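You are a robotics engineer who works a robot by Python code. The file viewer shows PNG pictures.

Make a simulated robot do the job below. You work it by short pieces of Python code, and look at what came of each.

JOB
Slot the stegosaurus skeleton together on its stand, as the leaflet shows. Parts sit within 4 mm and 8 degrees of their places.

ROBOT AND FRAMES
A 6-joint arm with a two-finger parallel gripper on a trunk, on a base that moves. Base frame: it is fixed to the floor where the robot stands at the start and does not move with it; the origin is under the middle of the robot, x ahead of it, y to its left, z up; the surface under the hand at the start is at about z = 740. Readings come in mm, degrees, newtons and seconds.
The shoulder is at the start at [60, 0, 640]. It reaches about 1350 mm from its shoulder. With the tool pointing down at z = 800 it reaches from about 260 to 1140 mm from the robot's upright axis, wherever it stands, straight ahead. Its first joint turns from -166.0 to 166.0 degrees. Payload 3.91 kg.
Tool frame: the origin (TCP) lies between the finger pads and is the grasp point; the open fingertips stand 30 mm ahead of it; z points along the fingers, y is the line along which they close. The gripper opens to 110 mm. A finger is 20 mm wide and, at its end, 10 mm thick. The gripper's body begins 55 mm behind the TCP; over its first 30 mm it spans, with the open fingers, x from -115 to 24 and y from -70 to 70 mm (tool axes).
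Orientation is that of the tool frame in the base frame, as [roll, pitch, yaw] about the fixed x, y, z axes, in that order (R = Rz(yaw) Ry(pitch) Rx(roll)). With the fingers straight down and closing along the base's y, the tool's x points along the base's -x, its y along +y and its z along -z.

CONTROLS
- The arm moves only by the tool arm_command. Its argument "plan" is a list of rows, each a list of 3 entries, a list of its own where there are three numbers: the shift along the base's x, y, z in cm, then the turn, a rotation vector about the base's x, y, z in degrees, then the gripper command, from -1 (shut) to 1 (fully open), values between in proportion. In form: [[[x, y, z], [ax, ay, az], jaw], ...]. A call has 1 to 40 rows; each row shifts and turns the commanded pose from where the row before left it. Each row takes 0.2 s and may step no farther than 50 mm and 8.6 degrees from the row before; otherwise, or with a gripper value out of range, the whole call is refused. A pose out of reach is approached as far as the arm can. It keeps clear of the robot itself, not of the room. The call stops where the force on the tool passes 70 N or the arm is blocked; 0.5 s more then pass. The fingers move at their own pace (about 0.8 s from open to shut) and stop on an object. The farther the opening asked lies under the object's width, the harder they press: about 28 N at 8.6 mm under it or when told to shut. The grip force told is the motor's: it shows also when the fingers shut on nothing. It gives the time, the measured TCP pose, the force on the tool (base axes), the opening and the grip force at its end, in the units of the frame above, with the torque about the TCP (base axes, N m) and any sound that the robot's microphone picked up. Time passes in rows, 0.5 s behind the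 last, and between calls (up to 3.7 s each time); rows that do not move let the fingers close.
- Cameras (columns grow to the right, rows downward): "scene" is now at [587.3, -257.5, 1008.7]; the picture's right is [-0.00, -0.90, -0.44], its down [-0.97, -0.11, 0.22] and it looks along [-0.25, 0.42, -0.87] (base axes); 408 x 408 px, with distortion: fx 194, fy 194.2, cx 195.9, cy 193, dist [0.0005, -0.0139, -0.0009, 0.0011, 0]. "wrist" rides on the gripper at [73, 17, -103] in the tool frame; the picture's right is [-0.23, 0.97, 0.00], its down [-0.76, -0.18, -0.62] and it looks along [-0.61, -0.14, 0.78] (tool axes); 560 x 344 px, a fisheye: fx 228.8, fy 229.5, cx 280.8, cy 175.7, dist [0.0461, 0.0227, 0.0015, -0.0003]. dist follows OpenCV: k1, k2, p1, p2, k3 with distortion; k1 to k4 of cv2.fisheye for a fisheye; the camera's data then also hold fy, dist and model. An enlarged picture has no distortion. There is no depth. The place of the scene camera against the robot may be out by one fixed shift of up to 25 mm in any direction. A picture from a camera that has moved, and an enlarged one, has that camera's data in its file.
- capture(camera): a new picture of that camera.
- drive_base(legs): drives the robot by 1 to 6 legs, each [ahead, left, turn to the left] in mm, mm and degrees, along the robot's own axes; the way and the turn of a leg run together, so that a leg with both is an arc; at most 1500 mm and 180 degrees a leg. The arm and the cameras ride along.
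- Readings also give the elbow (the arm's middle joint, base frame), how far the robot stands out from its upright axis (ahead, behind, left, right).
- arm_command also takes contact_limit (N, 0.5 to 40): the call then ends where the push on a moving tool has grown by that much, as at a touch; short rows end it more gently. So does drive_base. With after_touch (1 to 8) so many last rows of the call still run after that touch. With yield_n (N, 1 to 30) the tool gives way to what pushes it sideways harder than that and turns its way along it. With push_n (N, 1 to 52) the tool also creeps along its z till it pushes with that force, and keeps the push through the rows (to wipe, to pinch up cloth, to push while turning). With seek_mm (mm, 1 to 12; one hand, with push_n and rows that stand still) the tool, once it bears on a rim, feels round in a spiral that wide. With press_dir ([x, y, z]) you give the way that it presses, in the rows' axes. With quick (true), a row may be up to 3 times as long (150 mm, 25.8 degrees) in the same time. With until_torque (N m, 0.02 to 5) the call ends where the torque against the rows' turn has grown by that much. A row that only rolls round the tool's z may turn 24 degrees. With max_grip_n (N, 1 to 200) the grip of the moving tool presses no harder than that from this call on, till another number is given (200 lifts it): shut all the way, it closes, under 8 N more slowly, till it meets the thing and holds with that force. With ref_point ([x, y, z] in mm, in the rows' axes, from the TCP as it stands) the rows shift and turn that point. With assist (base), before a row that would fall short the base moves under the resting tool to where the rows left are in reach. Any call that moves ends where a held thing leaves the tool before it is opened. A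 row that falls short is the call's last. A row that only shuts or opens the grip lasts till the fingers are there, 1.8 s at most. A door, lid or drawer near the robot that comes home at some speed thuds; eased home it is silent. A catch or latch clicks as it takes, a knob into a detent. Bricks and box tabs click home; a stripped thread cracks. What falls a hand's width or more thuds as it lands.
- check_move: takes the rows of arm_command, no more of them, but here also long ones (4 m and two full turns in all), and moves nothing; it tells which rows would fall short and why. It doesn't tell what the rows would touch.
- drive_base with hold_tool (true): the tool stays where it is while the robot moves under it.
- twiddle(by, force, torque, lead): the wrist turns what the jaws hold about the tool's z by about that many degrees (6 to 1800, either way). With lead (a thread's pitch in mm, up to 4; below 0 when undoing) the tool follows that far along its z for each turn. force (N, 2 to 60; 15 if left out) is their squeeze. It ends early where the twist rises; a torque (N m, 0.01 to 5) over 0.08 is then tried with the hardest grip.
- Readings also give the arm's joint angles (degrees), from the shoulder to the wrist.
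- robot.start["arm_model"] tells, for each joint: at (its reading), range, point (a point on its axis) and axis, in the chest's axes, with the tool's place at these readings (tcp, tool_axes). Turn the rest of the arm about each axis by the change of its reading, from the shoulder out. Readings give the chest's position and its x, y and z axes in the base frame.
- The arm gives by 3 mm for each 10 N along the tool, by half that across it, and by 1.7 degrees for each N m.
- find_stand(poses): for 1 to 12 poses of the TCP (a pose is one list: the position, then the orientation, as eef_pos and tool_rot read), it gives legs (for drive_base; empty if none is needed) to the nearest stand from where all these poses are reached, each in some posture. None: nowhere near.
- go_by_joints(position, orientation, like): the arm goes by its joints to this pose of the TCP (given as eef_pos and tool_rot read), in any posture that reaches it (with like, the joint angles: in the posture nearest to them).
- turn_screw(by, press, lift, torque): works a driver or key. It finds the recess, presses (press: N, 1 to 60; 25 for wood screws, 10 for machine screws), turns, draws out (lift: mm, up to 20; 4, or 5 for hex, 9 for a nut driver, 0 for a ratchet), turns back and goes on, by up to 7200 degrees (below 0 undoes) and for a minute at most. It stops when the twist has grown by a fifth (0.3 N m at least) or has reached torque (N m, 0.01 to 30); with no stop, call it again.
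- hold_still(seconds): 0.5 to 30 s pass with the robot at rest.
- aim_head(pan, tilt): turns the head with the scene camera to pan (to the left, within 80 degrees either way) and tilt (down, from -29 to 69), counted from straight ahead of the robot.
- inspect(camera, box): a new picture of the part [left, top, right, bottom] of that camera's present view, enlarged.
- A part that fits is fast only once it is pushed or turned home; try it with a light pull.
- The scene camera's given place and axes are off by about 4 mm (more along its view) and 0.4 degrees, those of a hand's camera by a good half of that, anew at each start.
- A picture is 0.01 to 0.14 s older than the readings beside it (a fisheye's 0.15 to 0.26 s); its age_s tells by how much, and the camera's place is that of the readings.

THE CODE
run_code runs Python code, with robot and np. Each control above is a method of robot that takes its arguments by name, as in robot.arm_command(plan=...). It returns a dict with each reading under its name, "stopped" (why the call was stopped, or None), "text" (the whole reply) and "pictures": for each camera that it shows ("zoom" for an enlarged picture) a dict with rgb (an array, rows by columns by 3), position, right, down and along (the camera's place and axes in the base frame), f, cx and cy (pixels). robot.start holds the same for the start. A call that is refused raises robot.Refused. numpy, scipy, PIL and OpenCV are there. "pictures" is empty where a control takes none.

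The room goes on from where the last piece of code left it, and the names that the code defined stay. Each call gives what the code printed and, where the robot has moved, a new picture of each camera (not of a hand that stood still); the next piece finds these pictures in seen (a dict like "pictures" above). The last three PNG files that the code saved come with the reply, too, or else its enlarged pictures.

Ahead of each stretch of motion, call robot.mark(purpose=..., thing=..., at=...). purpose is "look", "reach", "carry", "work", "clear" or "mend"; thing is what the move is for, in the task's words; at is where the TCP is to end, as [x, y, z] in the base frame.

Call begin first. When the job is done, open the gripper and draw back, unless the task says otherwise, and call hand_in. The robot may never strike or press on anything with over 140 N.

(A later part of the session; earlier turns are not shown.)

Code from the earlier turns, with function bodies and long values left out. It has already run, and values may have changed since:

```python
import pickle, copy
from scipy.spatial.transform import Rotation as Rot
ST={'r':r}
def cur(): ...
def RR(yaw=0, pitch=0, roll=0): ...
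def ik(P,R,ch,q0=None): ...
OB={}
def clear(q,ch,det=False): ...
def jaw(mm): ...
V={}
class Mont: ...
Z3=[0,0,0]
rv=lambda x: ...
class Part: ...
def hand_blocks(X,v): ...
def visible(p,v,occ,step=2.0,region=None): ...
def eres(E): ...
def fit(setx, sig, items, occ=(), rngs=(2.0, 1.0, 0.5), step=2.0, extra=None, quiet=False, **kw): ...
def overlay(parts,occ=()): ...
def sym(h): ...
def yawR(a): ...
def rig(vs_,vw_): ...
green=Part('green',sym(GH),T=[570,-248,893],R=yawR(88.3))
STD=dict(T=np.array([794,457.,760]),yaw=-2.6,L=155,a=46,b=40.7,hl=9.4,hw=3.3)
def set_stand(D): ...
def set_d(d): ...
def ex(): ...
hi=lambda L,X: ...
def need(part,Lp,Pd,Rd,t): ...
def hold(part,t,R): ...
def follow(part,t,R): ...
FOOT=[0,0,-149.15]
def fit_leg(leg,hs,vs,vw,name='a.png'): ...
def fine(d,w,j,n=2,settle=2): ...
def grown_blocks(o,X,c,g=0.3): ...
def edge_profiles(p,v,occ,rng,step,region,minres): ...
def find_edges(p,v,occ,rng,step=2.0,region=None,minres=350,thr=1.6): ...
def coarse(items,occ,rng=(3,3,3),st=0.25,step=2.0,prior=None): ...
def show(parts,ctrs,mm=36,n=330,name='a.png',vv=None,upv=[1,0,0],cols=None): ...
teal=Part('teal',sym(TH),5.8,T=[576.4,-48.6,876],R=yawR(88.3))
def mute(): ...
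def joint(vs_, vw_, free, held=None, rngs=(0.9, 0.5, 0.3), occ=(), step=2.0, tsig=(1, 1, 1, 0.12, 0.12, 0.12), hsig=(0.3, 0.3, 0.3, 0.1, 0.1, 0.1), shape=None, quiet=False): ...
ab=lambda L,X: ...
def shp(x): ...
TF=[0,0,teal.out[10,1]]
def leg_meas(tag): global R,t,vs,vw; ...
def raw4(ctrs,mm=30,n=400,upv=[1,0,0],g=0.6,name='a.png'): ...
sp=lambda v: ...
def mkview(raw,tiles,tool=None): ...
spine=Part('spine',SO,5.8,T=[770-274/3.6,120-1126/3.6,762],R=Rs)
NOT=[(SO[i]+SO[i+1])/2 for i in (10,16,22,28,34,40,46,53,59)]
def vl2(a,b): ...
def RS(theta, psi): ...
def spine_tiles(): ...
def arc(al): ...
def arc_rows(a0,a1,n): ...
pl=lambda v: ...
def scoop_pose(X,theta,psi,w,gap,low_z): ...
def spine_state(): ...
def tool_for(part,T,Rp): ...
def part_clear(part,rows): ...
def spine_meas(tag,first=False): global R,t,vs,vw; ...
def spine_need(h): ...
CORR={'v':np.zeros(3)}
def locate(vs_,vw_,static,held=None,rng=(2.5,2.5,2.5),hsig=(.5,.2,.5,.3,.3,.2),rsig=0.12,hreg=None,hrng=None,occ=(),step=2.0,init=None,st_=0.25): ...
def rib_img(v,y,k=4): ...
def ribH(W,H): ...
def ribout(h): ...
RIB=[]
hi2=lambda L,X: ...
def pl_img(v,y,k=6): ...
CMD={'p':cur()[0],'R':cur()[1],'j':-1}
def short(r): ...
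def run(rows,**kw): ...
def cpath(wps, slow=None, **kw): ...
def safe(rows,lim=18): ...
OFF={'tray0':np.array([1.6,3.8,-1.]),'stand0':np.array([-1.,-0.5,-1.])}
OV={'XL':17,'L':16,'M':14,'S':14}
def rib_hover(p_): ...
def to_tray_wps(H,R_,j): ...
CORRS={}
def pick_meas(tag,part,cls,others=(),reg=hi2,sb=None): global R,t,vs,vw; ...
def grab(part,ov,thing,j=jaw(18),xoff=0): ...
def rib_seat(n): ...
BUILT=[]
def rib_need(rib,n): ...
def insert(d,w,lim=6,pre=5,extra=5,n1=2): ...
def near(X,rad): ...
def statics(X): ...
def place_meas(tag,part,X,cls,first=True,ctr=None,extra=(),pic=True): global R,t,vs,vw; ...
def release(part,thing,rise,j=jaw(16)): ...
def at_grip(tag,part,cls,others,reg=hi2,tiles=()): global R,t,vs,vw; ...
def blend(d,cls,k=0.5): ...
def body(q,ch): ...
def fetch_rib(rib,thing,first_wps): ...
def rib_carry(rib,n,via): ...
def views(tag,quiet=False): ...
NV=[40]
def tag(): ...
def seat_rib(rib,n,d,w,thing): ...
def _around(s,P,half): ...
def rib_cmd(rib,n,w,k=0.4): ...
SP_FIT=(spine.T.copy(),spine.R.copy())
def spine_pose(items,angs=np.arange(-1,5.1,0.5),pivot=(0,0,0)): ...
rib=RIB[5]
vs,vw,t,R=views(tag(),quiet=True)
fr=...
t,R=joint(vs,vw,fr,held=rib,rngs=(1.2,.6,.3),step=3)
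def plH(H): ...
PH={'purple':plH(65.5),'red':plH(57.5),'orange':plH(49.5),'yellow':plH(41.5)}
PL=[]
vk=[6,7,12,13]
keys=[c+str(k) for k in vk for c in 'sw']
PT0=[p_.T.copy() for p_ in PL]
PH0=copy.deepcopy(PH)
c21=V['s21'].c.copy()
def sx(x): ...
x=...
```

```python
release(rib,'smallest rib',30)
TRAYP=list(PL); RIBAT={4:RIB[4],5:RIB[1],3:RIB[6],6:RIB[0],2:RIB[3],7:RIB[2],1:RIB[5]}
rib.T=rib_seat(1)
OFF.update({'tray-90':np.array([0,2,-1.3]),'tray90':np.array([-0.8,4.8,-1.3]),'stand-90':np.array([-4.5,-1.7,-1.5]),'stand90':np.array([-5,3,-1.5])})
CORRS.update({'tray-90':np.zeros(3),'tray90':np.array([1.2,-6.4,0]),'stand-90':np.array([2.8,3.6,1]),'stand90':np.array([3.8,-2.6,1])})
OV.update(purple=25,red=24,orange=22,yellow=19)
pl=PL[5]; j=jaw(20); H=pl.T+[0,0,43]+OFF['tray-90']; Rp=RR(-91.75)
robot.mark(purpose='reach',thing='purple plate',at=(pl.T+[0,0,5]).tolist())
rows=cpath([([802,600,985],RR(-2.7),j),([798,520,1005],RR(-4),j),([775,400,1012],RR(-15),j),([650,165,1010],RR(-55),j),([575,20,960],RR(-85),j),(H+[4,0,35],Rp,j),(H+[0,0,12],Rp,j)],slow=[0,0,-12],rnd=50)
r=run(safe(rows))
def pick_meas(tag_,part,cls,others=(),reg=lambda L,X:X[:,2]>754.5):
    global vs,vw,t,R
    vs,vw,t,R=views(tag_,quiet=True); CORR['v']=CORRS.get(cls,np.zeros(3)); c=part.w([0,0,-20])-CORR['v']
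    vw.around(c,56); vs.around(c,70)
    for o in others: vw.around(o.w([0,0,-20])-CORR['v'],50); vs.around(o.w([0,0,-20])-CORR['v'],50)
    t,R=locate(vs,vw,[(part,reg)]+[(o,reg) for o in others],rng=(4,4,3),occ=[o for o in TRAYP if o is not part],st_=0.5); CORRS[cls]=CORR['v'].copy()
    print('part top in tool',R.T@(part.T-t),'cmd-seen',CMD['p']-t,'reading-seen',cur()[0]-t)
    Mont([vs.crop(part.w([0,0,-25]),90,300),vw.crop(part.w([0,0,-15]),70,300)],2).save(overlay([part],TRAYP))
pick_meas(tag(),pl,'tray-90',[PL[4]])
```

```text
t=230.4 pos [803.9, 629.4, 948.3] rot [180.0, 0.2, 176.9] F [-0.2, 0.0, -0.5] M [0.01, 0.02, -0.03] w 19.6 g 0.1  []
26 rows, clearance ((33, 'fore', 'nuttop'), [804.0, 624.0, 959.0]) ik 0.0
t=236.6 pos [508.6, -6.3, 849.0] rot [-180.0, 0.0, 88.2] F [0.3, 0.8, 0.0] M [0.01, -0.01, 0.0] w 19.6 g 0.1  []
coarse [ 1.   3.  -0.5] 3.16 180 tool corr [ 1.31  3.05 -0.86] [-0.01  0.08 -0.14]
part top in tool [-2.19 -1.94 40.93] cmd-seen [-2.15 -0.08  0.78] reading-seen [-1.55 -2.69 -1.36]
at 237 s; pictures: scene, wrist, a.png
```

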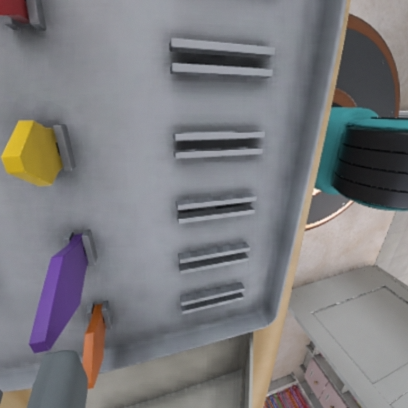

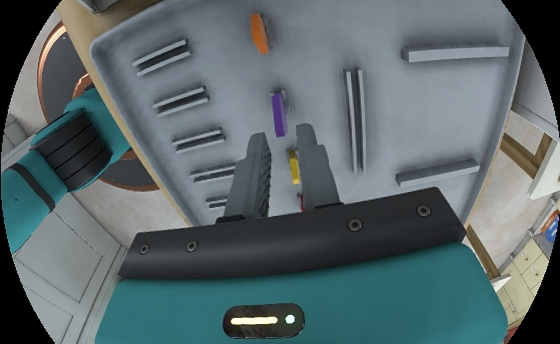

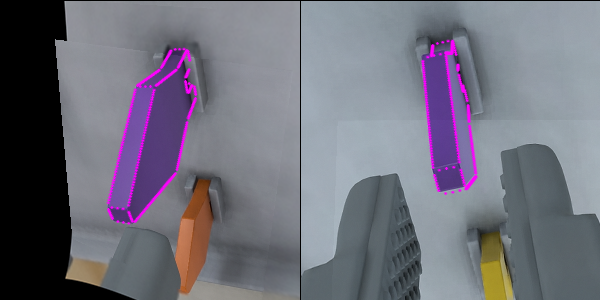

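```python
def grab(part,ov,thing,j=jaw(18),k=0.8):
    d=part.T-t-R@[0,0,30-ov]; d[:2]*=k
    robot.mark(purpose='reach',thing=thing,at=(cur()[0]+d).tolist())
    p=CMD['p'].copy(); r=run(cpath([(p+[d[0],d[1],d[2]*0.35],CMD['R'],j),(p+d,CMD['R'],j)],v=14,rnd=6)+[[Z3,Z3,-1]])
    part.inh=(np.array([0,0,30.-ov]),np.diag([1,-1,-1.])); TRAYP.remove(part); part.held=True
    return r
hi3=lambda L,X:X[:,2]>754.5
def in_hand(part,cls,others=(),reg=hi3):
    global vs,vw,t,R
    vs,vw,t,R=views(tag(),quiet=True); T0=part.T.copy(); CORR['v']=CORRS[cls]; follow(part,t,R); c=part.w([0,0,-25]); vs.around(c,70); vw.around(c,50)
    t,R=locate(vs,vw,[],part,hrng=(3,.5,3),hsig=(.7,.1,.7,.2,1,.2),hreg=reg)
    e=part.T-T0; print('plate shift by rig',e,'cmd-seen if it stayed',CMD['p']-(t-e)); mute(); return CMD['p']-(t-e)
def slot_of(n): return RIBAT[n].w([0,0,-10.06])
def plate_seat(pl,n): return slot_of(n)+[0,0,-PH[pl.kind][6,1]]
def plate_carry(pl,n,yaw,via,thing):
    cls='stand%d'%yaw; p=CMD['p'].copy(); Rs_=RR(yaw+STD['yaw']); S=plate_seat(pl,n)-Rs_.apply(pl.inh[0]); H=S+[0,0,25]+OFF[cls]
    robot.mark(purpose='carry',thing=thing,at=S.tolist())
    wp=[(p+[0,0,28],CMD['R'],-1),([p[0]+35,min(p[1]+20,45),p[2]+85],CMD['R'],-1),([655,max(min(p[1]+200,150),60),985],Rs_,-1)]+[(v_,Rs_,-1) for v_ in via]+[(H+[0,0,10],Rs_,-1)]
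    rows=cpath(wp,slow=[0,0,-10],rnd=45)+[[Z3,Z3,-1]]; pc=part_clear(pl,rows); assert pc[0]>20,pc
    return run(safe(rows))
r=grab(pl,OV['purple'],'purple plate'); assert 4.5<r['width']<7
OFF['tray-90']=in_hand(pl,'tray-90')
r=plate_carry(pl,4,-90,[[765,380,1030],[793,490,1036]],'purple plate')
```

```text
t=238.4 pos [507.0, -7.8, 815.5] rot [-179.9, 0.0, 88.2] F [0.0, 0.2, 0.4] M [0.04, 0.02, 0.02] w 4.8 g 28.2  []
held coarse [ 0.25 -0.25 -1.5 ] 3.1 71
held moved in hand [ 0.01 -0.1  -0.01  0.   -0.5  -0.19] now [-0.23  0.16  6.49]
plate shift by rig [ 0.45 -0.04 -0.01] cmd-seen if it stayed [-1.58  0.11 -0.72]
24 rows, clearance ((34, 'wcam', 'easel'), [537.0, 14.0, 891.0]) ik 0.0
t=243.8 pos [795.9, 516.1, 1015.3] rot [-179.7, 0.0, 87.2] F [0.0, -0.2, 0.4] M [0.01, -0.03, -0.01] w 4.8 g 27.9  []
at 244 s; pictures: scene, wrist
```

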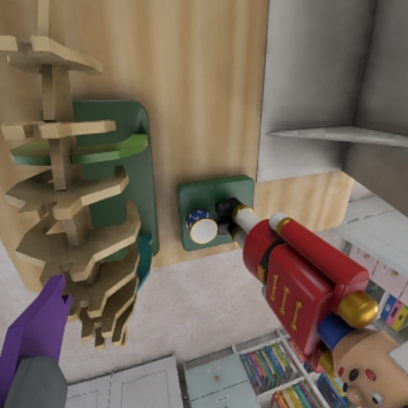

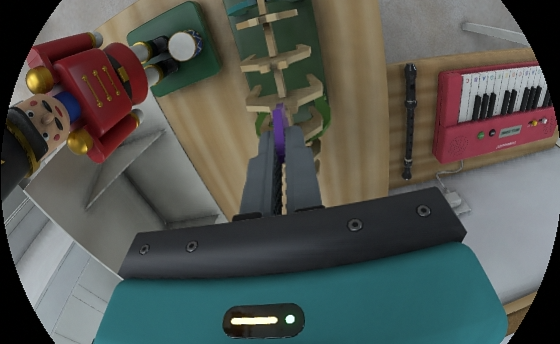

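```python
upper=lambda L,X:L[:,2]>-56
def plate_meas(pl,n,yaw,first=True,shape=False,pic=True):
    global vs,vw,t,R
    cls='stand%d'%yaw; vs,vw,t,R=views(tag(),quiet=True); CORR['v']=CORRS[cls]; follow(pl,t,R); rb=RIBAT[n]
    c=rb.w([0,0,-5])-CORR['v']; vs.around(c,45); vs.around(c,100); vw.around(c,47); vw.around(c,85); vs.around(pl.w([0,0,-35]),70)
    nb=[RIBAT[m] for m in (n-1,n,n+1) if m in RIBAT]; oc=[b for b in BUILT if b not in nb and np.linalg.norm(b.T-rb.T)<130]+[green,teal]
    t,R=locate(vs,vw,[(b,upper) for b in nb]+[(spine,near(NOT[n-1][0],80))],pl,rng=(3.5,3.5,3) if first else (2,2,2),hrng=(1,.25,1),hsig=(.5,.1,.5,.2,.7,.2),st_=0.5,occ=oc,step=2.5); CORRS[cls]=CORR['v'].copy()
    h0=PH[pl.kind].copy()
    def shp(x):
        h=h0.copy(); h[3:6,1]+=x[0]; h[6,1]+=x[1]; h[3,0]+=x[2]; PH[pl.kind]=h; pl.out=sym(h)
    t,R=joint(vs,vw,[(pl,None,[0,0,-12],(.3,.1,.3,.15,.4,.15))]+[(b,upper,[0,0,-34],(.3,.3,.2,1.5,1.5,1)) for b in nb]+[(spine,near(NOT[n-1][0],80),Z3,None)],held=pl,rngs=(1.0,.5,.3),occ=oc,step=2.5,quiet=not shape,shape=(shp,[.7,.7,.3]) if shape else None)
    Lp=[0,0,PH[pl.kind][6,1]]; Rd=spine.R if spine.R[:,0]@pl.R[:,0]>0 else spine.R@yawR(180)
    o=slot_of(n)-pl.w(Lp); w=Rot.from_matrix(Rd@pl.R.T).as_rotvec(degrees=True); k=0.4
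    d=rv(w*k)@(t-pl.w(Lp))+slot_of(n)-t
    print('slot off',o,'turn',w,'cmd-seen',CMD['p']-t,'rib lean',Rot.from_matrix(spine.R.T@rb.R@yawR(90 if (spine.R.T@rb.R)[1,0]<0 else -90)).as_rotvec(degrees=True))
    if pic: Mont([vs.crop(rb.w([0,0,8]),60,300,upv=[0,0,1]),vw.crop(rb.w([0,0,8]),60,300)],2).save(overlay([pl]+nb,oc+[spine]))
    else: mute()
    return d,w*k,o
d,w,o=plate_meas(pl,4,-90,shape=True); print(PH['purple'][3:])
Mont([vs.crop(RIBAT[4].w([0,0,12]),60,500,upv=[0,0,1]),vw.crop(RIBAT[4].w([0,0,8]),60,500)],2).save(overlay([pl]+[RIBAT[m] for m in (3,4,5)],[spine]))
```

```text
held coarse [0.   0.   0.25] 3.03 102
held moved in hand [ 0.19 -0.13  0.03 -0.18 -0.32  0.06] now [-0.04  0.03  6.27]
coarse [-0.  -0.   0.5] 3.03 550 tool corr [3.35 3.82 1.34] [0.   0.23 0.08]
fit [('purple5', 's', 64, 0.03), ('purple5', 'w', 28, 0.07), ('rib6L', 's', 103, 0.05), ('rib6L', 'w', 102, 0.05), ('rib4XL', 's', 144, 0.04), ('rib4XL', 'w', 148, 0.05), ('rib1L', 's', 152, 0.04), ('rib1L', 'w', 43, 0.03), ('spine', 's', 67, 0.06), ('spine', 'w', 95, 0.05)]
tool [ 0.45 -0.05  0.17  0.01  0.17  0.08] head [-0.22  0.03  0.04 -0.04 -0.   -0.08] [('purple5', array([ 0.04,  0.06, -0.16, -0.11, -0.38,  0.08])), ('rib6L', array([-0.04,  0.01, -0.02,  0.02, -0.17,  0.51])), ('rib4XL', array([-0.02,  0.37, -0.05,  0.59, -0.17,  0.29])), ('rib1L', array([ 0.07,  0.13,  0.1 ,  0.  , -0.31,  0.17]))] [-0.43 -0.49 -0.61]
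slot off [  0.72  -1.39 -23.61] turn [ 0.5  -0.46 -0.29] cmd-seen [-4.74 -3.34 -0.47] rib lean [0.1  0.2  0.03]
[[  9.59 -65.93]
 [  4.6  -65.93]
 [  3.3  -64.63]
 [  3.3  -57.99]]
at 244 s; pictures: a.png
```

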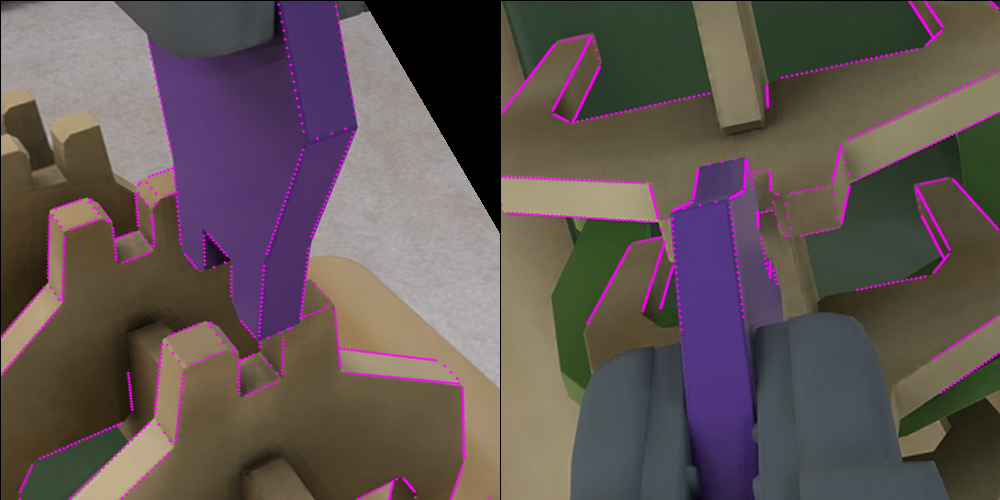

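```python
for k in ('red','orange','yellow'):
    PH[k][3:,1]-=0.47; PH[k][3,0]=9.6
for p_ in PL: p_.out=sym(PH[p_.kind])
r=insert(d*[.85,.85,1],w,lim=4,pre=3,n1=1,extra=3)
d,w,o=plate_meas(pl,4,-90,first=False)
```

```text
t=246.4 pos [795.7, 511.6, 992.1] rot [180.0, -0.3, 87.2] F [0.9, 0.3, 0.3] M [0.01, 0.01, -0.01] w 4.8 g 27.8 STOP: stopped in row 9: the force on the tool changed by as much a []
sank 23.2 of 23.6
held coarse [0. 0. 0.] 2.43 90
held moved in hand [-0.01  0.   -0.12 -0.08  0.01 -0.17] now [-0.09 -0.05  6.31]
coarse [-0.   0.5 -0. ] 2.86 344 tool corr [3.68 4.43 1.25] [-0.07  0.38  0.09]
slot off [-0.06  0.22 -0.24] turn [ 0.02 -0.12 -0.35] cmd-seen [-4.82 -2.51 -2.84] rib lean [ 0.09 -0.06  0.02]
at 246 s; pictures: scene, wrist, a.png
```

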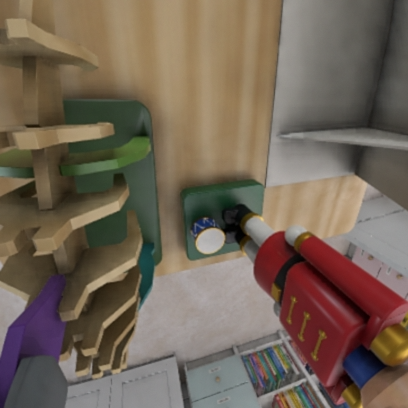

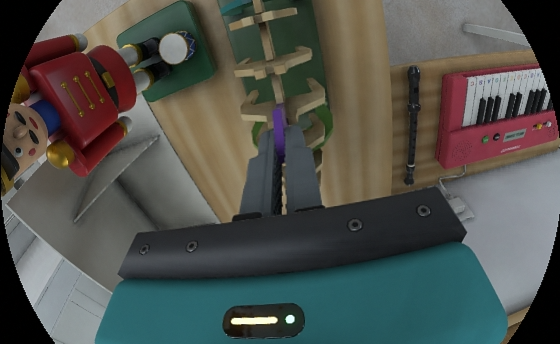

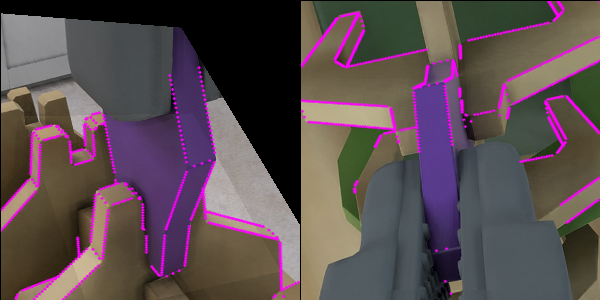

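```python
OFF['stand-90']=np.array([-4.8,-2.7,-1.5])
def fetch_plate(pl,yaw,thing,first_wps,stop=False):
    cls='tray%d'%yaw; G=pl.T+[0,0,30-OV[pl.kind]]+OFF[cls]; j=jaw(20); Rp=RR(yaw-1.75); h=OV[pl.kind]+13
    robot.mark(purpose='reach',thing=thing,at=(G-OFF[cls]).tolist())
    y0=CMD['R'].as_euler('xyz',degrees=True)[2]; y0=(y0%360)-180; y1=yaw-1.75
    A=G+[12,0,h+50]; A[1]=min(A[1],40)
    pts=list(first_wps)+[[650,165,1005],[590,min(35,G[1]+130),950],A]
    L=np.cumsum([np.linalg.norm(np.array(b)-np.array(a)) for a,b in zip([CMD['p']]+pts[:-1],pts)]); l0=L[len(first_wps)-1]*0.8
    wp=[(p_,RR(y0+(y1-y0)*np.clip((l-l0)/(L[-1]-l0),0,1)),j) for p_,l in zip(pts,L)]+[(G+[0,0,h+(10 if stop else 0)],Rp,j)]
    if stop: return run(safe(cpath(wp,rnd=50,slow=[0,0,-10])))
    r=run(safe(cpath(wp,rnd=50)+fine([0,0,-h],Z3,j,n=5,settle=1)+[[Z3,Z3,-1]]))
    pl.inh=(np.array([0,0,30.-OV[pl.kind]]),np.diag([1,-1,-1.])); TRAYP.remove(pl); pl.held=True; return r
release(pl,'purple plate',36)
pl=PL[3]; r=fetch_plate(pl,-90,'red plate',[[775,410,1030]]); assert 4.5<r['width']<7
print(in_hand(pl,'tray-90'))
r=plate_carry(pl,5,-90,[[762,350,1022],[792,455,1026]],'red plate')
d,w,o=plate_meas(pl,5,-90)
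```

```text
t=248.3 pos [797.0, 513.9, 1028.0] rot [-180.0, -0.2, 87.2] F [-1.2, -0.5, -0.3] M [-0.01, 0.02, -0.06] w 20.0 g 0.1  []
29 rows, clearance ((66, 'hand', 'easel'), [623.0, 86.0, 980.0]) ik 0.0
t=255.3 pos [501.0, -139.2, 808.5] rot [-180.0, 0.1, 88.3] F [1.4, 0.2, 1.1] M [-0.01, -0.1, 0.0] w 5.0 g 28.4  []
held coarse [ 0.  0. -1.] 3.35 53
held moved in hand [ 0.42 -0.01  0.32 -0.07 -0.63  0.01] now [ 0.42 -0.01  7.32]
plate shift by rig [-0.03  2.16  0.52] cmd-seen if it stayed [-1.6   0.51 -2.04]
[-1.6   0.51 -2.04]
26 rows, clearance ((70, 'head', 'wall'), [708.0, 204.0, 1003.0]) ik 0.0
t=261.1 pos [793.2, 475.8, 1008.3] rot [-179.6, -0.1, 87.3] F [-0.8, 0.0, -0.6] M [-0.01, 0.02, -0.01] w 5.0 g 27.8  []
held coarse [0.   0.25 0.  ] 2.94 81
held moved in hand [ 0.19  0.04  0.42 -0.23  0.25 -0.2 ] now [0.86 0.02 7.75]
coarse [-0.5 -0.5 -0. ] 2.74 499 tool corr [3.92 3.63 1.18] [-0.05  0.49  0.03]
slot off [  0.7   -0.31 -25.79] turn [ 0.23 -0.61 -0.3 ] cmd-seen [-4.73 -2.95 -2.66] rib lean [ 0.23  0.14 -0.  ]
at 261 s; pictures: scene, wrist, a.png
```

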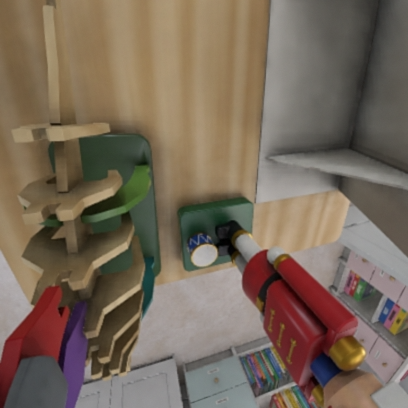

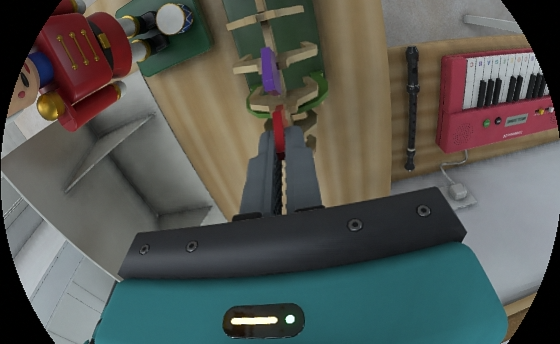

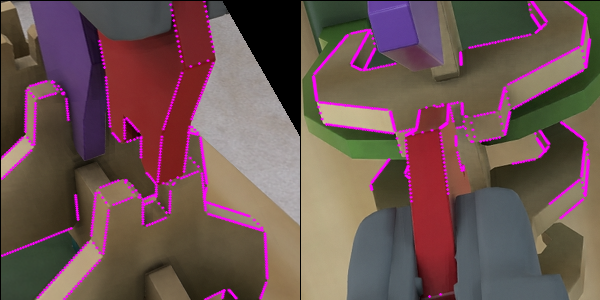

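```python
print(d,w)
r=insert(d*[.85,.85,1],w,lim=4,pre=3,n1=1,extra=3)
d2,w2,o2=plate_meas(pl,5,-90,first=False)
print(d2,w2)
```

```text
[  0.45  -0.4  -25.78] [ 0.09 -0.25 -0.12]
t=264.0 pos [793.4, 473.2, 983.2] rot [179.9, -0.1, 87.2] F [0.3, 0.0, 0.4] M [0.04, 0.01, -0.03] w 5.0 g 28.3 STOP: stopped in row 10: the force on the tool changed by as much  []
sank 25.1 of 25.8
held coarse [0. 0. 0.] 2.52 80
held moved in hand [-0.01 -0.02  0.01 -0.02 -0.06 -0.  ] now [ 0.87 -0.02  7.77]
coarse [-0.5  1.5 -0. ] 2.6 296 tool corr [3.48 5.01 1.03] [-0.01  0.2   0.12]
slot off [ 0.21  0.05 -0.3 ] turn [ 0.36  0.11 -0.19] cmd-seen [-4.03 -3.12 -2.98] rib lean [ 0.18 -0.06  0.41]
[ 0.25 -0.09 -0.3 ] [ 0.14  0.04 -0.08]
at 264 s; pictures: scene, wrist, a.png
```

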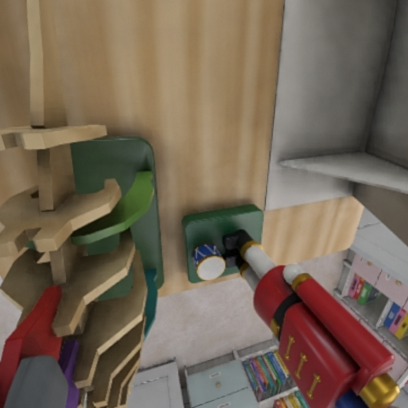

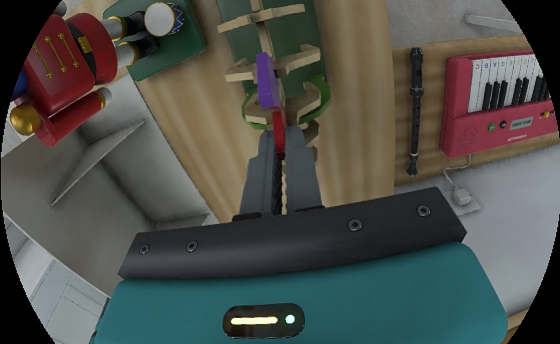

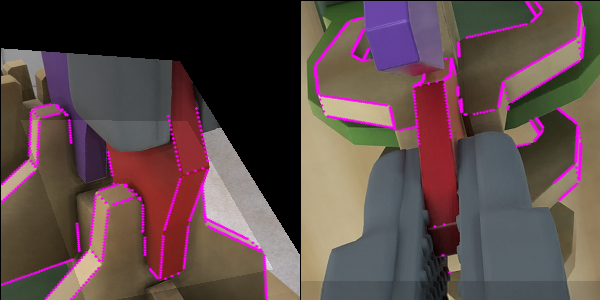

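```python
for p_ in PL: print(p_.name,p_.kind,p_.T,p_.R[:,0],p_ in TRAYP)
print([p_.name for p_ in TRAYP]); print([p_.name for p_ in BUILT]); print(OFF); print(CORRS); print(PH); print(OB); print(NOT); print(spine.T,spine.R,spine.out,spine.th); print(CMD['p'],cur())
for n in RIBAT: print(n,RIBAT[n].T, slot_of(n))
```

```text
orange0 orange [ 497.09 -337.46  793.13] [0.04 1.   0.  ] True
red1 red [ 499.26 -270.98  801.7 ] [0.04 1.   0.  ] True
yellow2 yellow [ 501.39 -204.6   785.57] [0.04 1.   0.  ] True
red3 red [797.61 479.18 978.5 ] [ 0.04  1.   -0.01] False
yellow4 yellow [505.82 -72.01 785.53] [0.03 1.   0.  ] True
purple5 purple [800.14 516.67 988.43] [ 0.04  1.   -0.  ] False
orange6 orange [510.16  60.48 793.22] [0.03 1.   0.  ] True
['orange0', 'red1', 'yellow2', 'yellow4', 'orange6']
['rib4XL', 'rib1L', 'rib6L', 'rib0M', 'rib3M', 'rib2S', 'rib5S', 'purple5']
{'tray0': array([ 2. ,  2.3, -0.8]), 'stand0': array([-2. ,  0.9, -1.8]), 'tray-90': array([-1.58,  0.11, -0.72]), 'tray90': array([-0.8,  4.8, -1.3]), 'stand-90': array([-4.8, -2.7, -1.5]), 'stand90': array([-5. ,  3. , -1.5])}
{'tray0': array([-3.07, -2.97, -0.73]), 'stand0': array([0.63, 0.37, 1.65]), 'tray-90': array([ 1.31,  3.05, -0.86]), 'tray90': array([ 1.2, -6.4,  0. ]), 'stand-90': array([3.48, 5.01, 1.03]), 'stand90': array([ 3.8, -2.6,  1. ])}
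{'purple': array([[  2.94,   0.  ],
       [ 17.47, -32.87],
       [ 10.66, -52.27],
       [  9.59, -65.93],
       [  4.6 , -65.93],
       [  3.3 , -64.63],
       [  3.3 , -57.99]]), 'red': array([[  2.88,   0.  ],
       [ 16.45, -28.09],
       [ 10.81, -44.39],
       [  9.6 , -57.97],
       [  4.6 , -57.97],
       [  3.3 , -56.67],
       [  3.3 , -49.97]]), 'orange': array([[  3.12,   0.  ],
       [ 15.47, -22.91],
       [ 10.64, -36.07],
       [  9.6 , -49.97],
       [  4.6 , -49.97],
       [  3.3 , -48.67],
       [  3.3 , -41.97]]), 'yellow': array([[  2.92,   0.  ],
       [ 14.54, -18.38],
       [ 10.84, -27.78],
       [  9.6 , -41.97],
       [  4.6 , -41.97],
       [  3.3 , -40.67],
       [  3.3 , -33.97]])}
{'easel': (array([[ 371.8,  140. ,  745. ],
       [ 377.5,  140. ,  755. ],
       [ 383.2,  140. ,  765. ],
       ...,
       [ 508.6,  559. ,  985. ],
       [ 514.3,  559. ,  995. ],
       [ 520. ,  559. , 1005. ]], shape=(1161, 3)), 3), 'fins': (array([[550.  , 222.  , 742.  ],
       [546.84, 222.  , 752.74],
       [543.68, 222.  , 763.47],
       [540.53, 222.  , 774.21],
       [537.37, 222.  , 784.95],
       [534.21, 222.  , 795.68],
       [531.05, 222.  , 806.42],
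       [527.89, 222.  , 817.16],
       [524.74, 222.  , 827.89],
       [521.58, 222.  , 838.63],
       [518.42, 222.  , 849.37],
       [515.26, 222.  , 860.11],
       [512.11, 222.  , 870.84],
       [508.95, 222.  , 881.58],
       [505.79, 222.  , 892.32],
       [502.63, 222.  , 903.05],
       [499.47, 222.  , 913.79],
       [496.32, 222.  , 924.53],
       [493.16, 222.  , 935.26],
       [490.  , 222.  , 946.  ],
       [550.  , 473.  , 742.  ],
       [546.84, 473.  , 752.74],
       [543.68, 473.  , 763.47],
       [540.53, 473.  , 774.21],
       [537.37, 473.  , 784.95],
       [534.21, 473.  , 795.68],
       [531.05, 473.  , 806.42],
       [527.89, 473.  , 817.16],
       [524.74, 473.  , 827.89],
       [521.58, 473.  , 838.63],
       [518.42, 473.  , 849.37],
       [515.26, 473.  , 860.11],
       [512.11, 473.  , 870.84],
       [508.95, 473.  , 881.58],
       [505.79, 473.  , 892.32],
       [502.63, 473.  , 903.05],
       [499.47, 473.  , 913.79],
       [496.32, 473.  , 924.53],
       [493.16, 473.  , 935.26],
       [490.  , 473.  , 946.  ]]), 3), 'nut': (array([[ 622.  ,  597.  ,  760.  ],
       [ 622.  ,  597.  ,  769.86],
       [ 622.  ,  597.  ,  779.72],
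       [ 622.  ,  597.  ,  789.59],
       [ 622.  ,  597.  ,  799.45],
       [ 622.  ,  597.  ,  809.31],
       [ 622.  ,  597.  ,  819.17],
       [ 622.  ,  597.  ,  829.03],
       [ 622.  ,  597.  ,  838.9 ],
       [ 622.  ,  597.  ,  848.76],
       [ 622.  ,  597.  ,  858.62],
       [ 622.  ,  597.  ,  868.48],
       [ 622.  ,  597.  ,  878.34],
       [ 622.  ,  597.  ,  888.21],
       [ 622.  ,  597.  ,  898.07],
       [ 622.  ,  597.  ,  907.93],
       [ 622.  ,  597.  ,  917.79],
       [ 622.  ,  597.  ,  927.66],
       [ 622.  ,  597.  ,  937.52],
       [ 622.  ,  597.  ,  947.38],
       [ 622.  ,  597.  ,  957.24],
       [ 622.  ,  597.  ,  967.1 ],
       [ 622.  ,  597.  ,  976.97],
       [ 622.  ,  597.  ,  986.83],
       [ 622.  ,  597.  ,  996.69],
       [ 622.  ,  597.  , 1006.55],
       [ 622.  ,  597.  , 1016.41],
       [ 622.  ,  597.  , 1026.28],
       [ 622.  ,  597.  , 1036.14],
       [ 622.  ,  597.  , 1046.  ]]), 36), 'nuttop': (array([[ 622.  ,  597.  , 1080.  ],
       [ 622.  ,  597.  , 1087.25],
       [ 622.  ,  597.  , 1094.5 ],
       [ 622.  ,  597.  , 1101.75],
       [ 622.  ,  597.  , 1109.  ]]), 15), 'wall': (array([[ 804.,  -76.,  740.],
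       [ 804.,  -76.,  750.],
       [ 804.,  -76.,  760.],
       ...,
       [1095., -140., 1380.],
       [1095., -140., 1390.],
       [1095., -140., 1400.]], shape=(5226, 3)), 0)}
[array([171.67, -13.  ]), array([133.42,   3.02]), array([95.15, 14.01]), array([56.88, 20.01]), array([18.7 , 17.89]), array([-19.34,   8.79]), array([-57.44,  -5.21]), array([-133.46,  -31.3 ]), array([-167.41,  -35.35])]
[796.84 460.13 886.13] [[ 0.05 -1.    0.  ]
 [ 1.    0.05  0.  ]
 [-0.    0.    1.  ]] [[ 261.18  -36.97]
 [ 254.04  -37.  ]
 [ 254.33  -23.69]
 [ 252.73  -22.4 ]
 [ 243.2   -22.46]
 [ 242.33  -22.67]
 [ 242.13  -37.01]
 [ 224.5   -37.03]
 [ 176.85   -2.84]
 [ 175.02   -4.47]
 [ 174.82  -12.92]
 [ 168.52  -13.08]
 [ 168.36   -4.23]
 [ 166.58   -2.79]
 [ 138.3    13.  ]
 [ 136.8    11.54]
 [ 136.69    3.05]
 [ 130.15    2.99]
 [ 130.11   11.69]
 [ 128.9    12.91]
 [  99.89   24.01]
 [  98.51   22.97]
 [  98.5    14.06]
 [  91.81   13.96]
 [  91.8    22.76]
 [  90.55   24.  ]
 [  61.62   30.04]
 [  60.3    28.55]
 [  60.18   20.01]
 [  53.59   20.01]
 [  53.63   28.57]
 [  52.35   29.97]
 [  23.56   28.01]
 [  22.01   27.14]
 [  21.98   17.9 ]
 [  15.42   17.88]
 [  15.43   26.7 ]
 [  13.88   27.96]
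 [ -14.84   18.76]
 [ -16.24   16.94]
 [ -16.05    8.81]
 [ -22.64    8.78]
 [ -22.95   17.82]
 [ -24.35   18.8 ]
 [ -52.91    4.66]
 [ -54.19    2.6 ]
 [ -54.18   -5.18]
 [ -60.71   -5.23]
 [ -60.75    3.4 ]
 [ -62.      4.9 ]
 [ -95.18  -13.19]
 [-128.84  -23.37]
 [-130.18  -24.47]
 [-130.15  -31.31]
 [-136.78  -31.29]
 [-136.77  -24.  ]
 [-137.97  -23.41]
 [-162.73  -27.33]
 [-164.18  -28.61]
 [-164.09  -35.33]
 [-170.73  -35.37]
 [-170.68  -28.01]
 [-171.84  -27.52]
 [-198.23  -28.44]
 [-198.01  -34.37]
 [-168.3   -46.27]
 [-102.97  -40.17]
 [  -4.79  -10.09]
 [  -3.52   -8.63]
 [  -3.77   -0.01]
 [   2.88    0.04]
 [   2.93   -8.44]
 [   4.25  -10.09]
 [  56.75   -4.  ]
 [ 106.43  -12.75]
 [ 147.59  -27.89]
 [ 149.44  -26.48]
 [ 149.25  -18.09]
 [ 155.32  -17.85]
 [ 155.78  -26.32]
 [ 157.05  -27.47]
 [ 217.98  -52.97]
 [ 247.76  -53.15]
 [ 261.26  -45.8 ]] 5.8
[793.6  475.14 983.2 ] (array([793.4, 473.2, 983.2]), Rotation.from_matrix(array([[ 0.05,  1.  ,  0.  ],
                            [ 1.  , -0.05,  0.  ],
                            [ 0.  ,  0.  , -1.  ]])))
4 [799.95 517.01 940.31] [799.91 517.02 930.25]
5 [797.86 478.9  938.29] [797.81 478.91 928.23]
3 [801.43 554.93 934.31] [801.38 554.94 924.25]
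6 [795.94 440.66 929.13] [795.85 440.58 919.07]
2 [802.97 593.21 923.35] [802.99 593.23 913.29]
7 [794.27 402.13 914.82] [794.24 402.29 904.76]
1 [804.97 631.61 907.24] [804.88 631.68 897.18]
at 264 s; pictures: none, as the robot has not moved
```

```python
release(pl,'red plate',36)
pl=PL[6]
r=fetch_plate(pl,-90,'orange plate',[[775,410,1030]])
print(in_hand(pl,'tray-90'), pl.inh[0])
```

```text
t=265.7 pos [795.0, 472.6, 1019.8] rot [-179.9, 0.1, 87.2] F [0.0, 0.9, -0.4] M [0.01, 0.01, -0.04] w 20.1 g 0.0  []
25 rows, clearance ((5, 'wcam', 'easel'), [511.0, 56.0, 847.0]) ik 0.0
Traceback (most recent call last):
  File "code138", line 3, in <module>
    r=fetch_plate(pl,-90,'orange plate',[[775,410,1030]])
  File "code131", line 12, in fetch_plate
    r=run(safe(cpath(wp,rnd=50)+fine([0,0,-h],Z3,j,n=5,settle=1)+[[Z3,Z3,-1]]))
          ~~~~^^^^^^^^^^^^^^^^^^^^^^^^^^^^^^^^^^^^^^^^^^^^^^^^^^^^^^^^^^^^^^^^
  File "code101", line 30, in safe
    assert m[0][0]>=lim and em<1.5,'path not clear'
           ^^^^^^^^^^^^^^^^^^^^^^^
AssertionError: path not clear
at 266 s; pictures: scene, wrist
```

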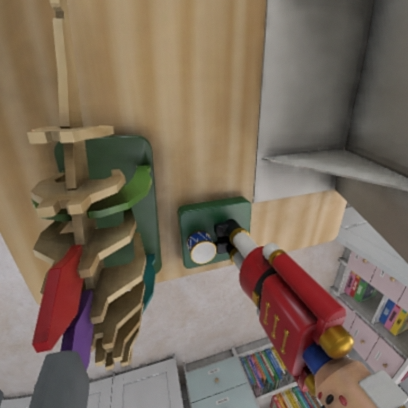

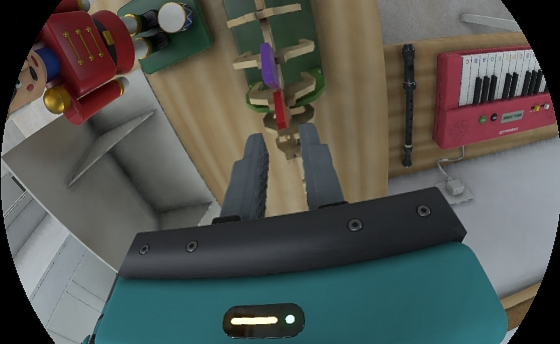

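```python
ch=(np.array(ST['r']['chest position']),np.array(ST['r']['chest axes']).T)
G=pl.T+[0,0,30-OV[pl.kind]]; Rp=RR(-91.75)
for dd in [(0,0,0),(0,0,8),(0,0,15),(0,0,25),(0,-10,15),(0,-20,20),(0,-30,30),(0,-40,45),(10,-10,20),(20,-20,30)]:
    q,e=ik(G+dd,Rp,ch); print(dd,clear(q,ch),round(e,2))
print(list(V.keys()))
v1=V['w%d'%NV[0]]
for k in ['6','7','32','42']:
    print(k,V['s'+k].t,Rot.from_matrix(V['s'+k].Rt).as_euler('xyz',degrees=True))
```

```text
(0, 0, 0) (15, 'wrist', 'easel') 0.0
(0, 0, 8) (16, 'wrist', 'easel') 0.0
(0, 0, 15) (17, 'wrist', 'easel') 0.0
(0, 0, 25) (13, 'wcam', 'easel') 0.0
(0, -10, 15) (20, 'wcam', 'easel') 0.0
(0, -20, 20) (22, 'wcam', 'easel') 0.0
(0, -30, 30) (24, 'wcam', 'easel') 0.0
(0, -40, 45) (27, 'wcam', 'easel') 0.0
(10, -10, 20) (26, 'wcam', 'easel') 0.0
(20, -20, 30) (33, 'wcam', 'easel') 0.0
['s6', 'w6', 's7', 'w7', 's8', 'w8', 's9', 'w9', 's10', 'w10', 's11', 'w11', 's12', 'w12', 's13', 'w13', 's14', 'w14', 's15', 'w15', 's16', 'w16', 's17', 'w17', 's18', 'w18', 's19', 'w19', 's20', 'w20', 's4', 's21', 'w21', 's22', 'w22', 's23', 'w23', 's24', 'w24', 's25', 'w25', 's26', 'w26', 's27', 'w27', 's28', 'w28', 's29', 'w29', 's30', 'w30', 's31', 'w31', 's32', 'w32', 's33', 'w33', 's34', 'w34', 's35', 'w35', 's36', 'w36', 's41', 'w41', 's42', 'w42', 's43', 'w43', 's44', 'w44', 's45', 'w45', 's46', 'w46', 's47', 'w47', 's48', 'w48', 's49', 'w49', 's50', 'w50', 's51', 'w51', 's52', 'w52', 's53', 'w53', 's54', 'w54', 's55', 'w55', 's56', 'w56', 's57', 'w57', 's58', 'w58', 's59', 'w59', 's60', 'w60', 's61', 'w61']
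6 [ 573.74 -244.15  951.76] [-179.78    0.19   88.08]
7 [ 569.06 -249.67  896.56] [-179.77    0.39   88.13]
32 [ 408.38 -160.56  843.45] [-179.8    -0.12  177.74]
42 [ 404.7  -206.69  836.51] [-179.56    0.09  177.9 ]
at 266 s; pictures: none, as the robot has not moved
```

```python
cls='tray-90'; G=pl.T+[0,0,30-OV[pl.kind]]+OFF[cls]; j=jaw(20); Rp=RR(-91.75)
robot.mark(purpose='reach',thing='orange plate',at=(G-OFF[cls]).tolist())
Rm1=RR(-92.2)
wp=[([775,410,1030],CMD['R'],j),([655,165,1005],Rm1,j),([600,25,935],Rp,j),(G+[8,-46,58],Rp,j),(G+[0,-27,29],Rp,j)]
rows=cpath(wp,rnd=45)+fine([0,27,-29],Z3,j,n=6,settle=1)+[[Z3,Z3,-1]]
r=run(safe(rows,13))
pl.inh=(np.array([0,0,30.-OV[pl.kind]]),np.diag([1,-1,-1.])); TRAYP.remove(pl); pl.held=True
print(in_hand(pl,'tray-90'), pl.inh[0])
```

```text
26 rows, clearance ((15, 'wrist', 'easel'), [509.0, 61.0, 800.0]) ik 0.0
t=272.1 pos [508.5, 57.7, 800.9] rot [-179.9, 0.1, 88.2] F [-0.8, -0.5, 2.3] M [-0.06, 0.04, 0.0] w 4.9 g 28.3  []
held coarse [ 0.    0.25 -0.25] 3.32 43
held moved in hand [ 0.1  -0.04 -0.2  -0.01 -0.13 -0.03] now [ 0.35 -0.04  8.05]
plate shift by rig [0.36 0.18 0.22] cmd-seen if it stayed [-1.66  0.44 -0.77]
[-1.66  0.44 -0.77] [ 0.35 -0.04  8.05]
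at 272 s; pictures: scene, wrist
```

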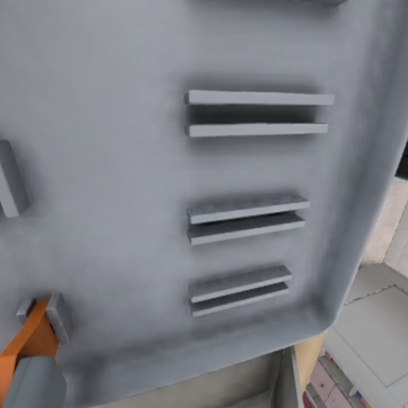

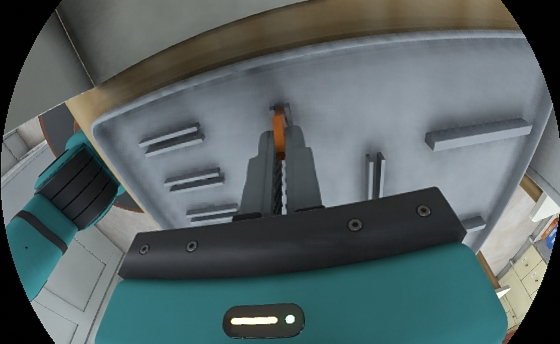

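```python
def plate_carry2(pl,n,yaw,start,via,thing,lim=18):
    cls='stand%d'%yaw; p=CMD['p'].copy(); Rs_=RR(yaw+STD['yaw']); S=plate_seat(pl,n)-Rs_.apply(pl.inh[0]); H=S+[0,0,25]+OFF[cls]
    robot.mark(purpose='carry',thing=thing,at=S.tolist())
    wp=[(p+np.array(s_),CMD['R'],-1) for s_ in start]+[(v_,Rs_,-1) for v_ in via]+[(H+[0,0,10],Rs_,-1)]
    rows=cpath(wp,slow=[0,0,-10],rnd=45)+[[Z3,Z3,-1]]; pc=part_clear(pl,rows); assert pc[0]>20,pc
    return run(safe(rows,lim))
r=plate_carry2(pl,6,-90,[[0,0,21],[22,-22,45],[85,-25,110]],[[660,150,985],[765,345,1010]],'orange plate',13)
d,w,o=plate_meas(pl,6,-90)
```

```text
23 rows, clearance ((16, 'wrist', 'easel'), [509.0, 61.0, 812.0]) ik 0.0
t=277.2 pos [789.4, 438.0, 991.8] rot [179.9, -0.1, 87.2] F [-0.5, -0.3, 0.9] M [0.02, 0.01, -0.01] w 4.9 g 27.9  []
held coarse [0.  0.  0.5] 2.9 78
held moved in hand [ 0.1   0.01  0.31 -0.34  0.44 -0.25] now [ 0.45 -0.04  7.86]
coarse [-0.5 -2.  -0. ] 2.35 462 tool corr [3.67 3.25 1.07] [-0.01  0.38  0.08]
slot off [  2.    -0.2  -25.64] turn [-0.33  0.15 -0.39] cmd-seen [-2.87 -2.74 -2.18] rib lean [0.04 0.21 0.13]
at 277 s; pictures: scene, wrist, a.png
```

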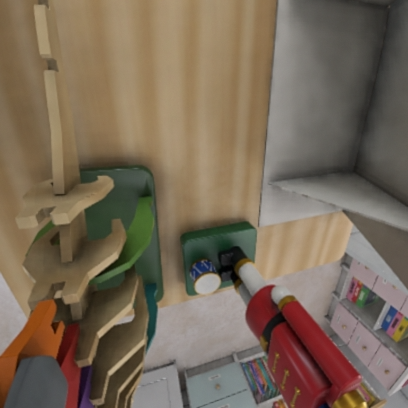

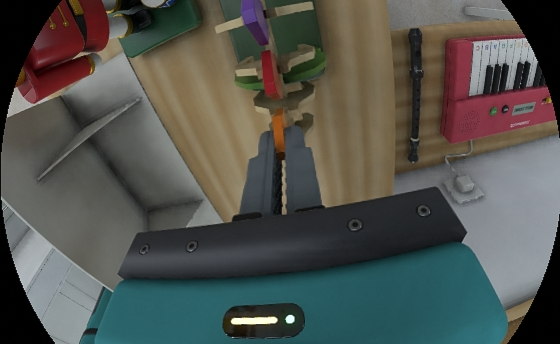

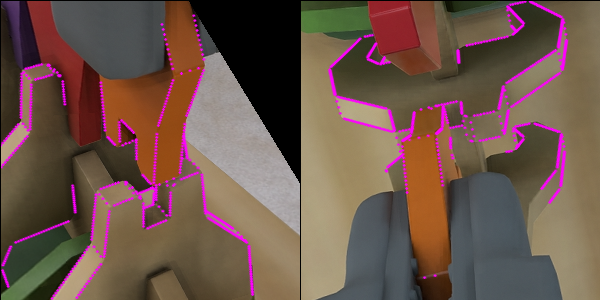

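```python
print(d,w)
r=insert(d*[.9,.9,1],w,lim=2.5,pre=4,n1=2,extra=-0.3)
d2,w2,o2=plate_meas(pl,6,-90,first=False)
```

```text
[  2.05  -0.08 -25.64] [-0.13  0.06 -0.15]
t=279.7 pos [792.8, 436.3, 966.0] rot [179.9, -0.1, 87.2] F [-0.8, 0.1, 1.4] M [-0.01, 0.02, 0.02] w 4.9 g 28.5  []
sank 25.8 of 25.6
held coarse [0.   0.   0.25] 2.12 76
held moved in hand [ 0.05  0.01  0.01 -0.16 -0.07 -0.05] now [ 0.4  -0.11  7.86]
coarse [-1.  -0.   0.5] 2.2 258 tool corr [2.97 3.15 1.37] [ 0.13  0.19 -0.03]
slot off [ 0.35  0.53 -1.09] turn [-0.43  0.29 -0.19] cmd-seen [-2.96 -1.29 -3.41] rib lean [ 0.16 -1.97  0.02]
at 280 s; pictures: scene, wrist, a.png
```

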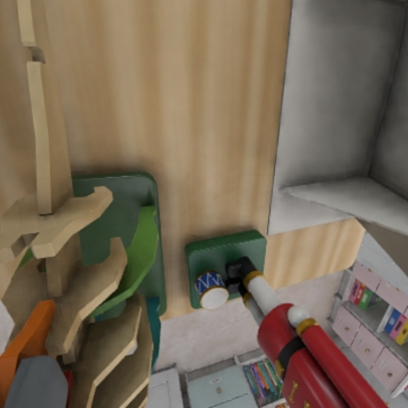

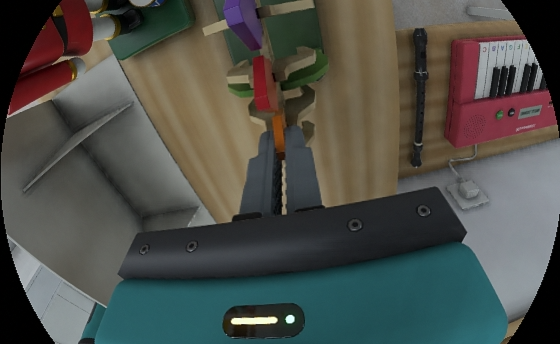

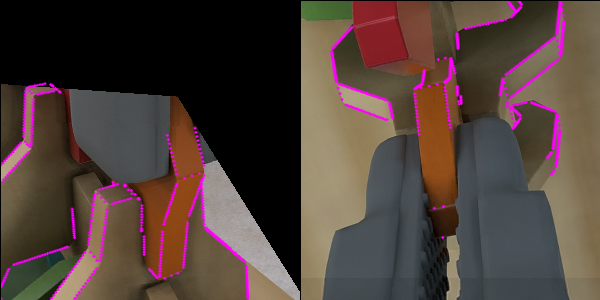

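```python
release(pl,'orange plate',34)
def check_plate(pl,n,cls,pic=True):
    global vs,vw,t,R
    vs,vw,t,R=views(tag(),quiet=True); CORR['v']=CORRS[cls]; rb=RIBAT[n]
    c=rb.w([0,0,5])-CORR['v']; vs.around(c,55); vs.around(c,100); vw.around(c,47); vw.around(c,85)
    nb=[RIBAT[m] for m in (n-1,n,n+1) if m in RIBAT]; oc=[b for b in BUILT if b not in nb and b is not pl and np.linalg.norm(b.T-rb.T)<130]+[green,teal]
    t,R=locate(vs,vw,[(b,upper) for b in nb]+[(spine,near(NOT[n-1][0],80))],None,rng=(2.5,2.5,2),st_=0.5,occ=oc+[pl],step=2.5)
    t,R=joint(vs,vw,[(pl,None,[0,0,PH[pl.kind][6,1]],(.6,.6,1.0,2,2,1.5))]+[(b,upper,[0,0,-34],(.3,.3,.2,1.5,1.5,1)) for b in nb]+[(spine,near(NOT[n-1][0],80),Z3,None)],rngs=(1.5,1.0,.5,.3),occ=oc,step=2.5,quiet=True)
    Lp=[0,0,PH[pl.kind][6,1]]; Rd=spine.R if spine.R[:,0]@pl.R[:,0]>0 else spine.R@yawR(180)
    print('slot off',slot_of(n)-pl.w(Lp),'turn',Rot.from_matrix(Rd@pl.R.T).as_rotvec(degrees=True),'rib',rb.T,'lean',Rot.from_matrix(spine.R.T@rb.R@yawR(90 if (spine.R.T@rb.R)[1,0]<0 else -90)).as_rotvec(degrees=True))
    if pic: Mont([vs.crop(rb.w([0,0,8]),75,350,upv=[0,0,1]),vw.crop(rb.w([0,0,8]),75,350)],2).save(overlay([pl]+nb,oc+[spine]))
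check_plate(pl,6,'stand-90')
```

```text
t=281.5 pos [791.9, 435.7, 1000.1] rot [-179.9, 0.2, 87.1] F [0.3, -0.3, 0.3] M [-0.03, 0.01, 0.06] w 19.7 g 0.0  []
coarse [-0.  -0.  -0.5] 2.29 512 tool corr [3.66 2.95 0.81] [0.14 0.29 0.02]
slot off [ 0.03 -0.06 -0.26] turn [-0.02 -0.03 -0.81] rib [796.14 440.72 929.12] lean [-0.04 -0.04  0.19]
at 282 s; pictures: scene, wrist, a.png
```

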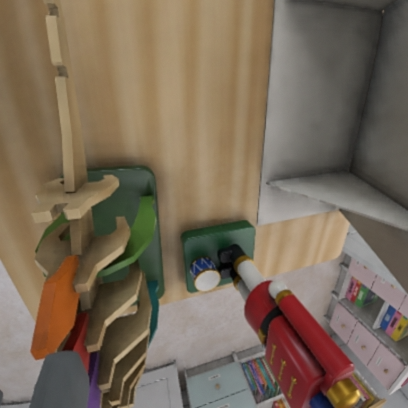

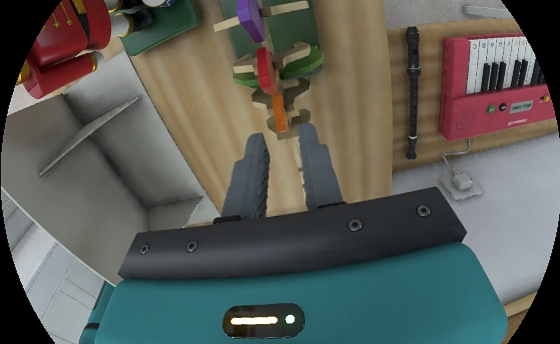

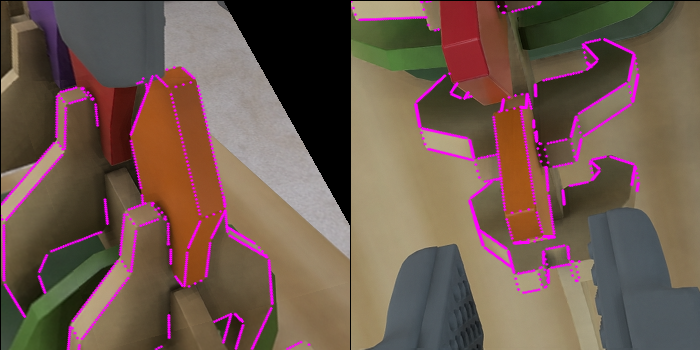

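```python
pl=PL[4]
r=fetch_plate(pl,-90,'yellow plate',[[770,375,1012]])
print(in_hand(pl,'tray-90'), pl.inh[0], r['width'])
assert 3.5<r['width']<6.5 and not r['stopped']
```

```text
26 rows, clearance ((56, 'hand', 'easel'), [619.0, 98.0, 977.0]) ik 0.0
t=287.9 pos [505.0, -74.2, 795.9] rot [-179.8, -0.1, 88.3] F [0.0, -0.7, 2.9] M [-0.02, 0.04, -0.04] w 4.6 g 28.1  []
held coarse [0.   0.5  0.25] 2.93 35
held moved in hand [ 0.48 -0.01  0.25 -0.   -0.87 -0.15] now [ 0.98 -0.03 11.  ]
plate shift by rig [0.7 1.6 0.2] cmd-seen if it stayed [-1.63  1.09 -0.72]
[-1.63  1.09 -0.72] [ 0.98 -0.03 11.  ] 4.6
at 288 s; pictures: scene, wrist
```

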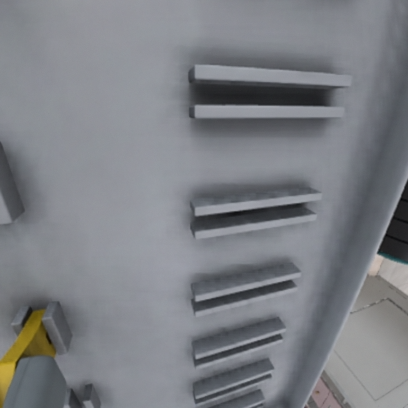

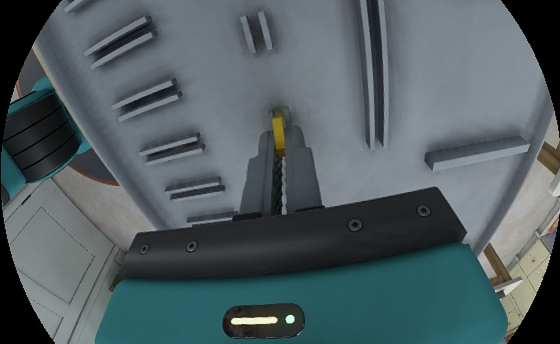

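```python
OFF['stand-90']=np.array([-3.2,-2.6,-2.0])
r=plate_carry(pl,7,-90,[[755,320,998]],'yellow plate')
d,w,o=plate_meas(pl,7,-90)
```

```text
23 rows, clearance ((62, 'hand', 'easel'), [628.0, 87.0, 961.0]) ik 0.0
t=293.2 pos [790.3, 397.5, 973.6] rot [-179.7, 0.0, 87.2] F [-0.1, 0.3, -0.4] M [0.01, -0.04, 0.01] w 4.6 g 27.5  []
held coarse [0.   0.   0.25] 3.1 67
held moved in hand [ 0.04  0.05  0.18 -0.24  0.43 -0.07] now [ 1.02  0.02 10.93]
coarse [ 0.5  0.5 -1. ] 2.39 313 tool corr [3.55 3.68 0.42] [-0.01  0.17  0.19]
slot off [  0.69   1.01 -24.22] turn [ 0.47 -0.23 -0.33] cmd-seen [-2.84 -2.2  -1.6 ] rib lean [ 0.06  0.1  -0.04]
at 293 s; pictures: scene, wrist, a.png
```

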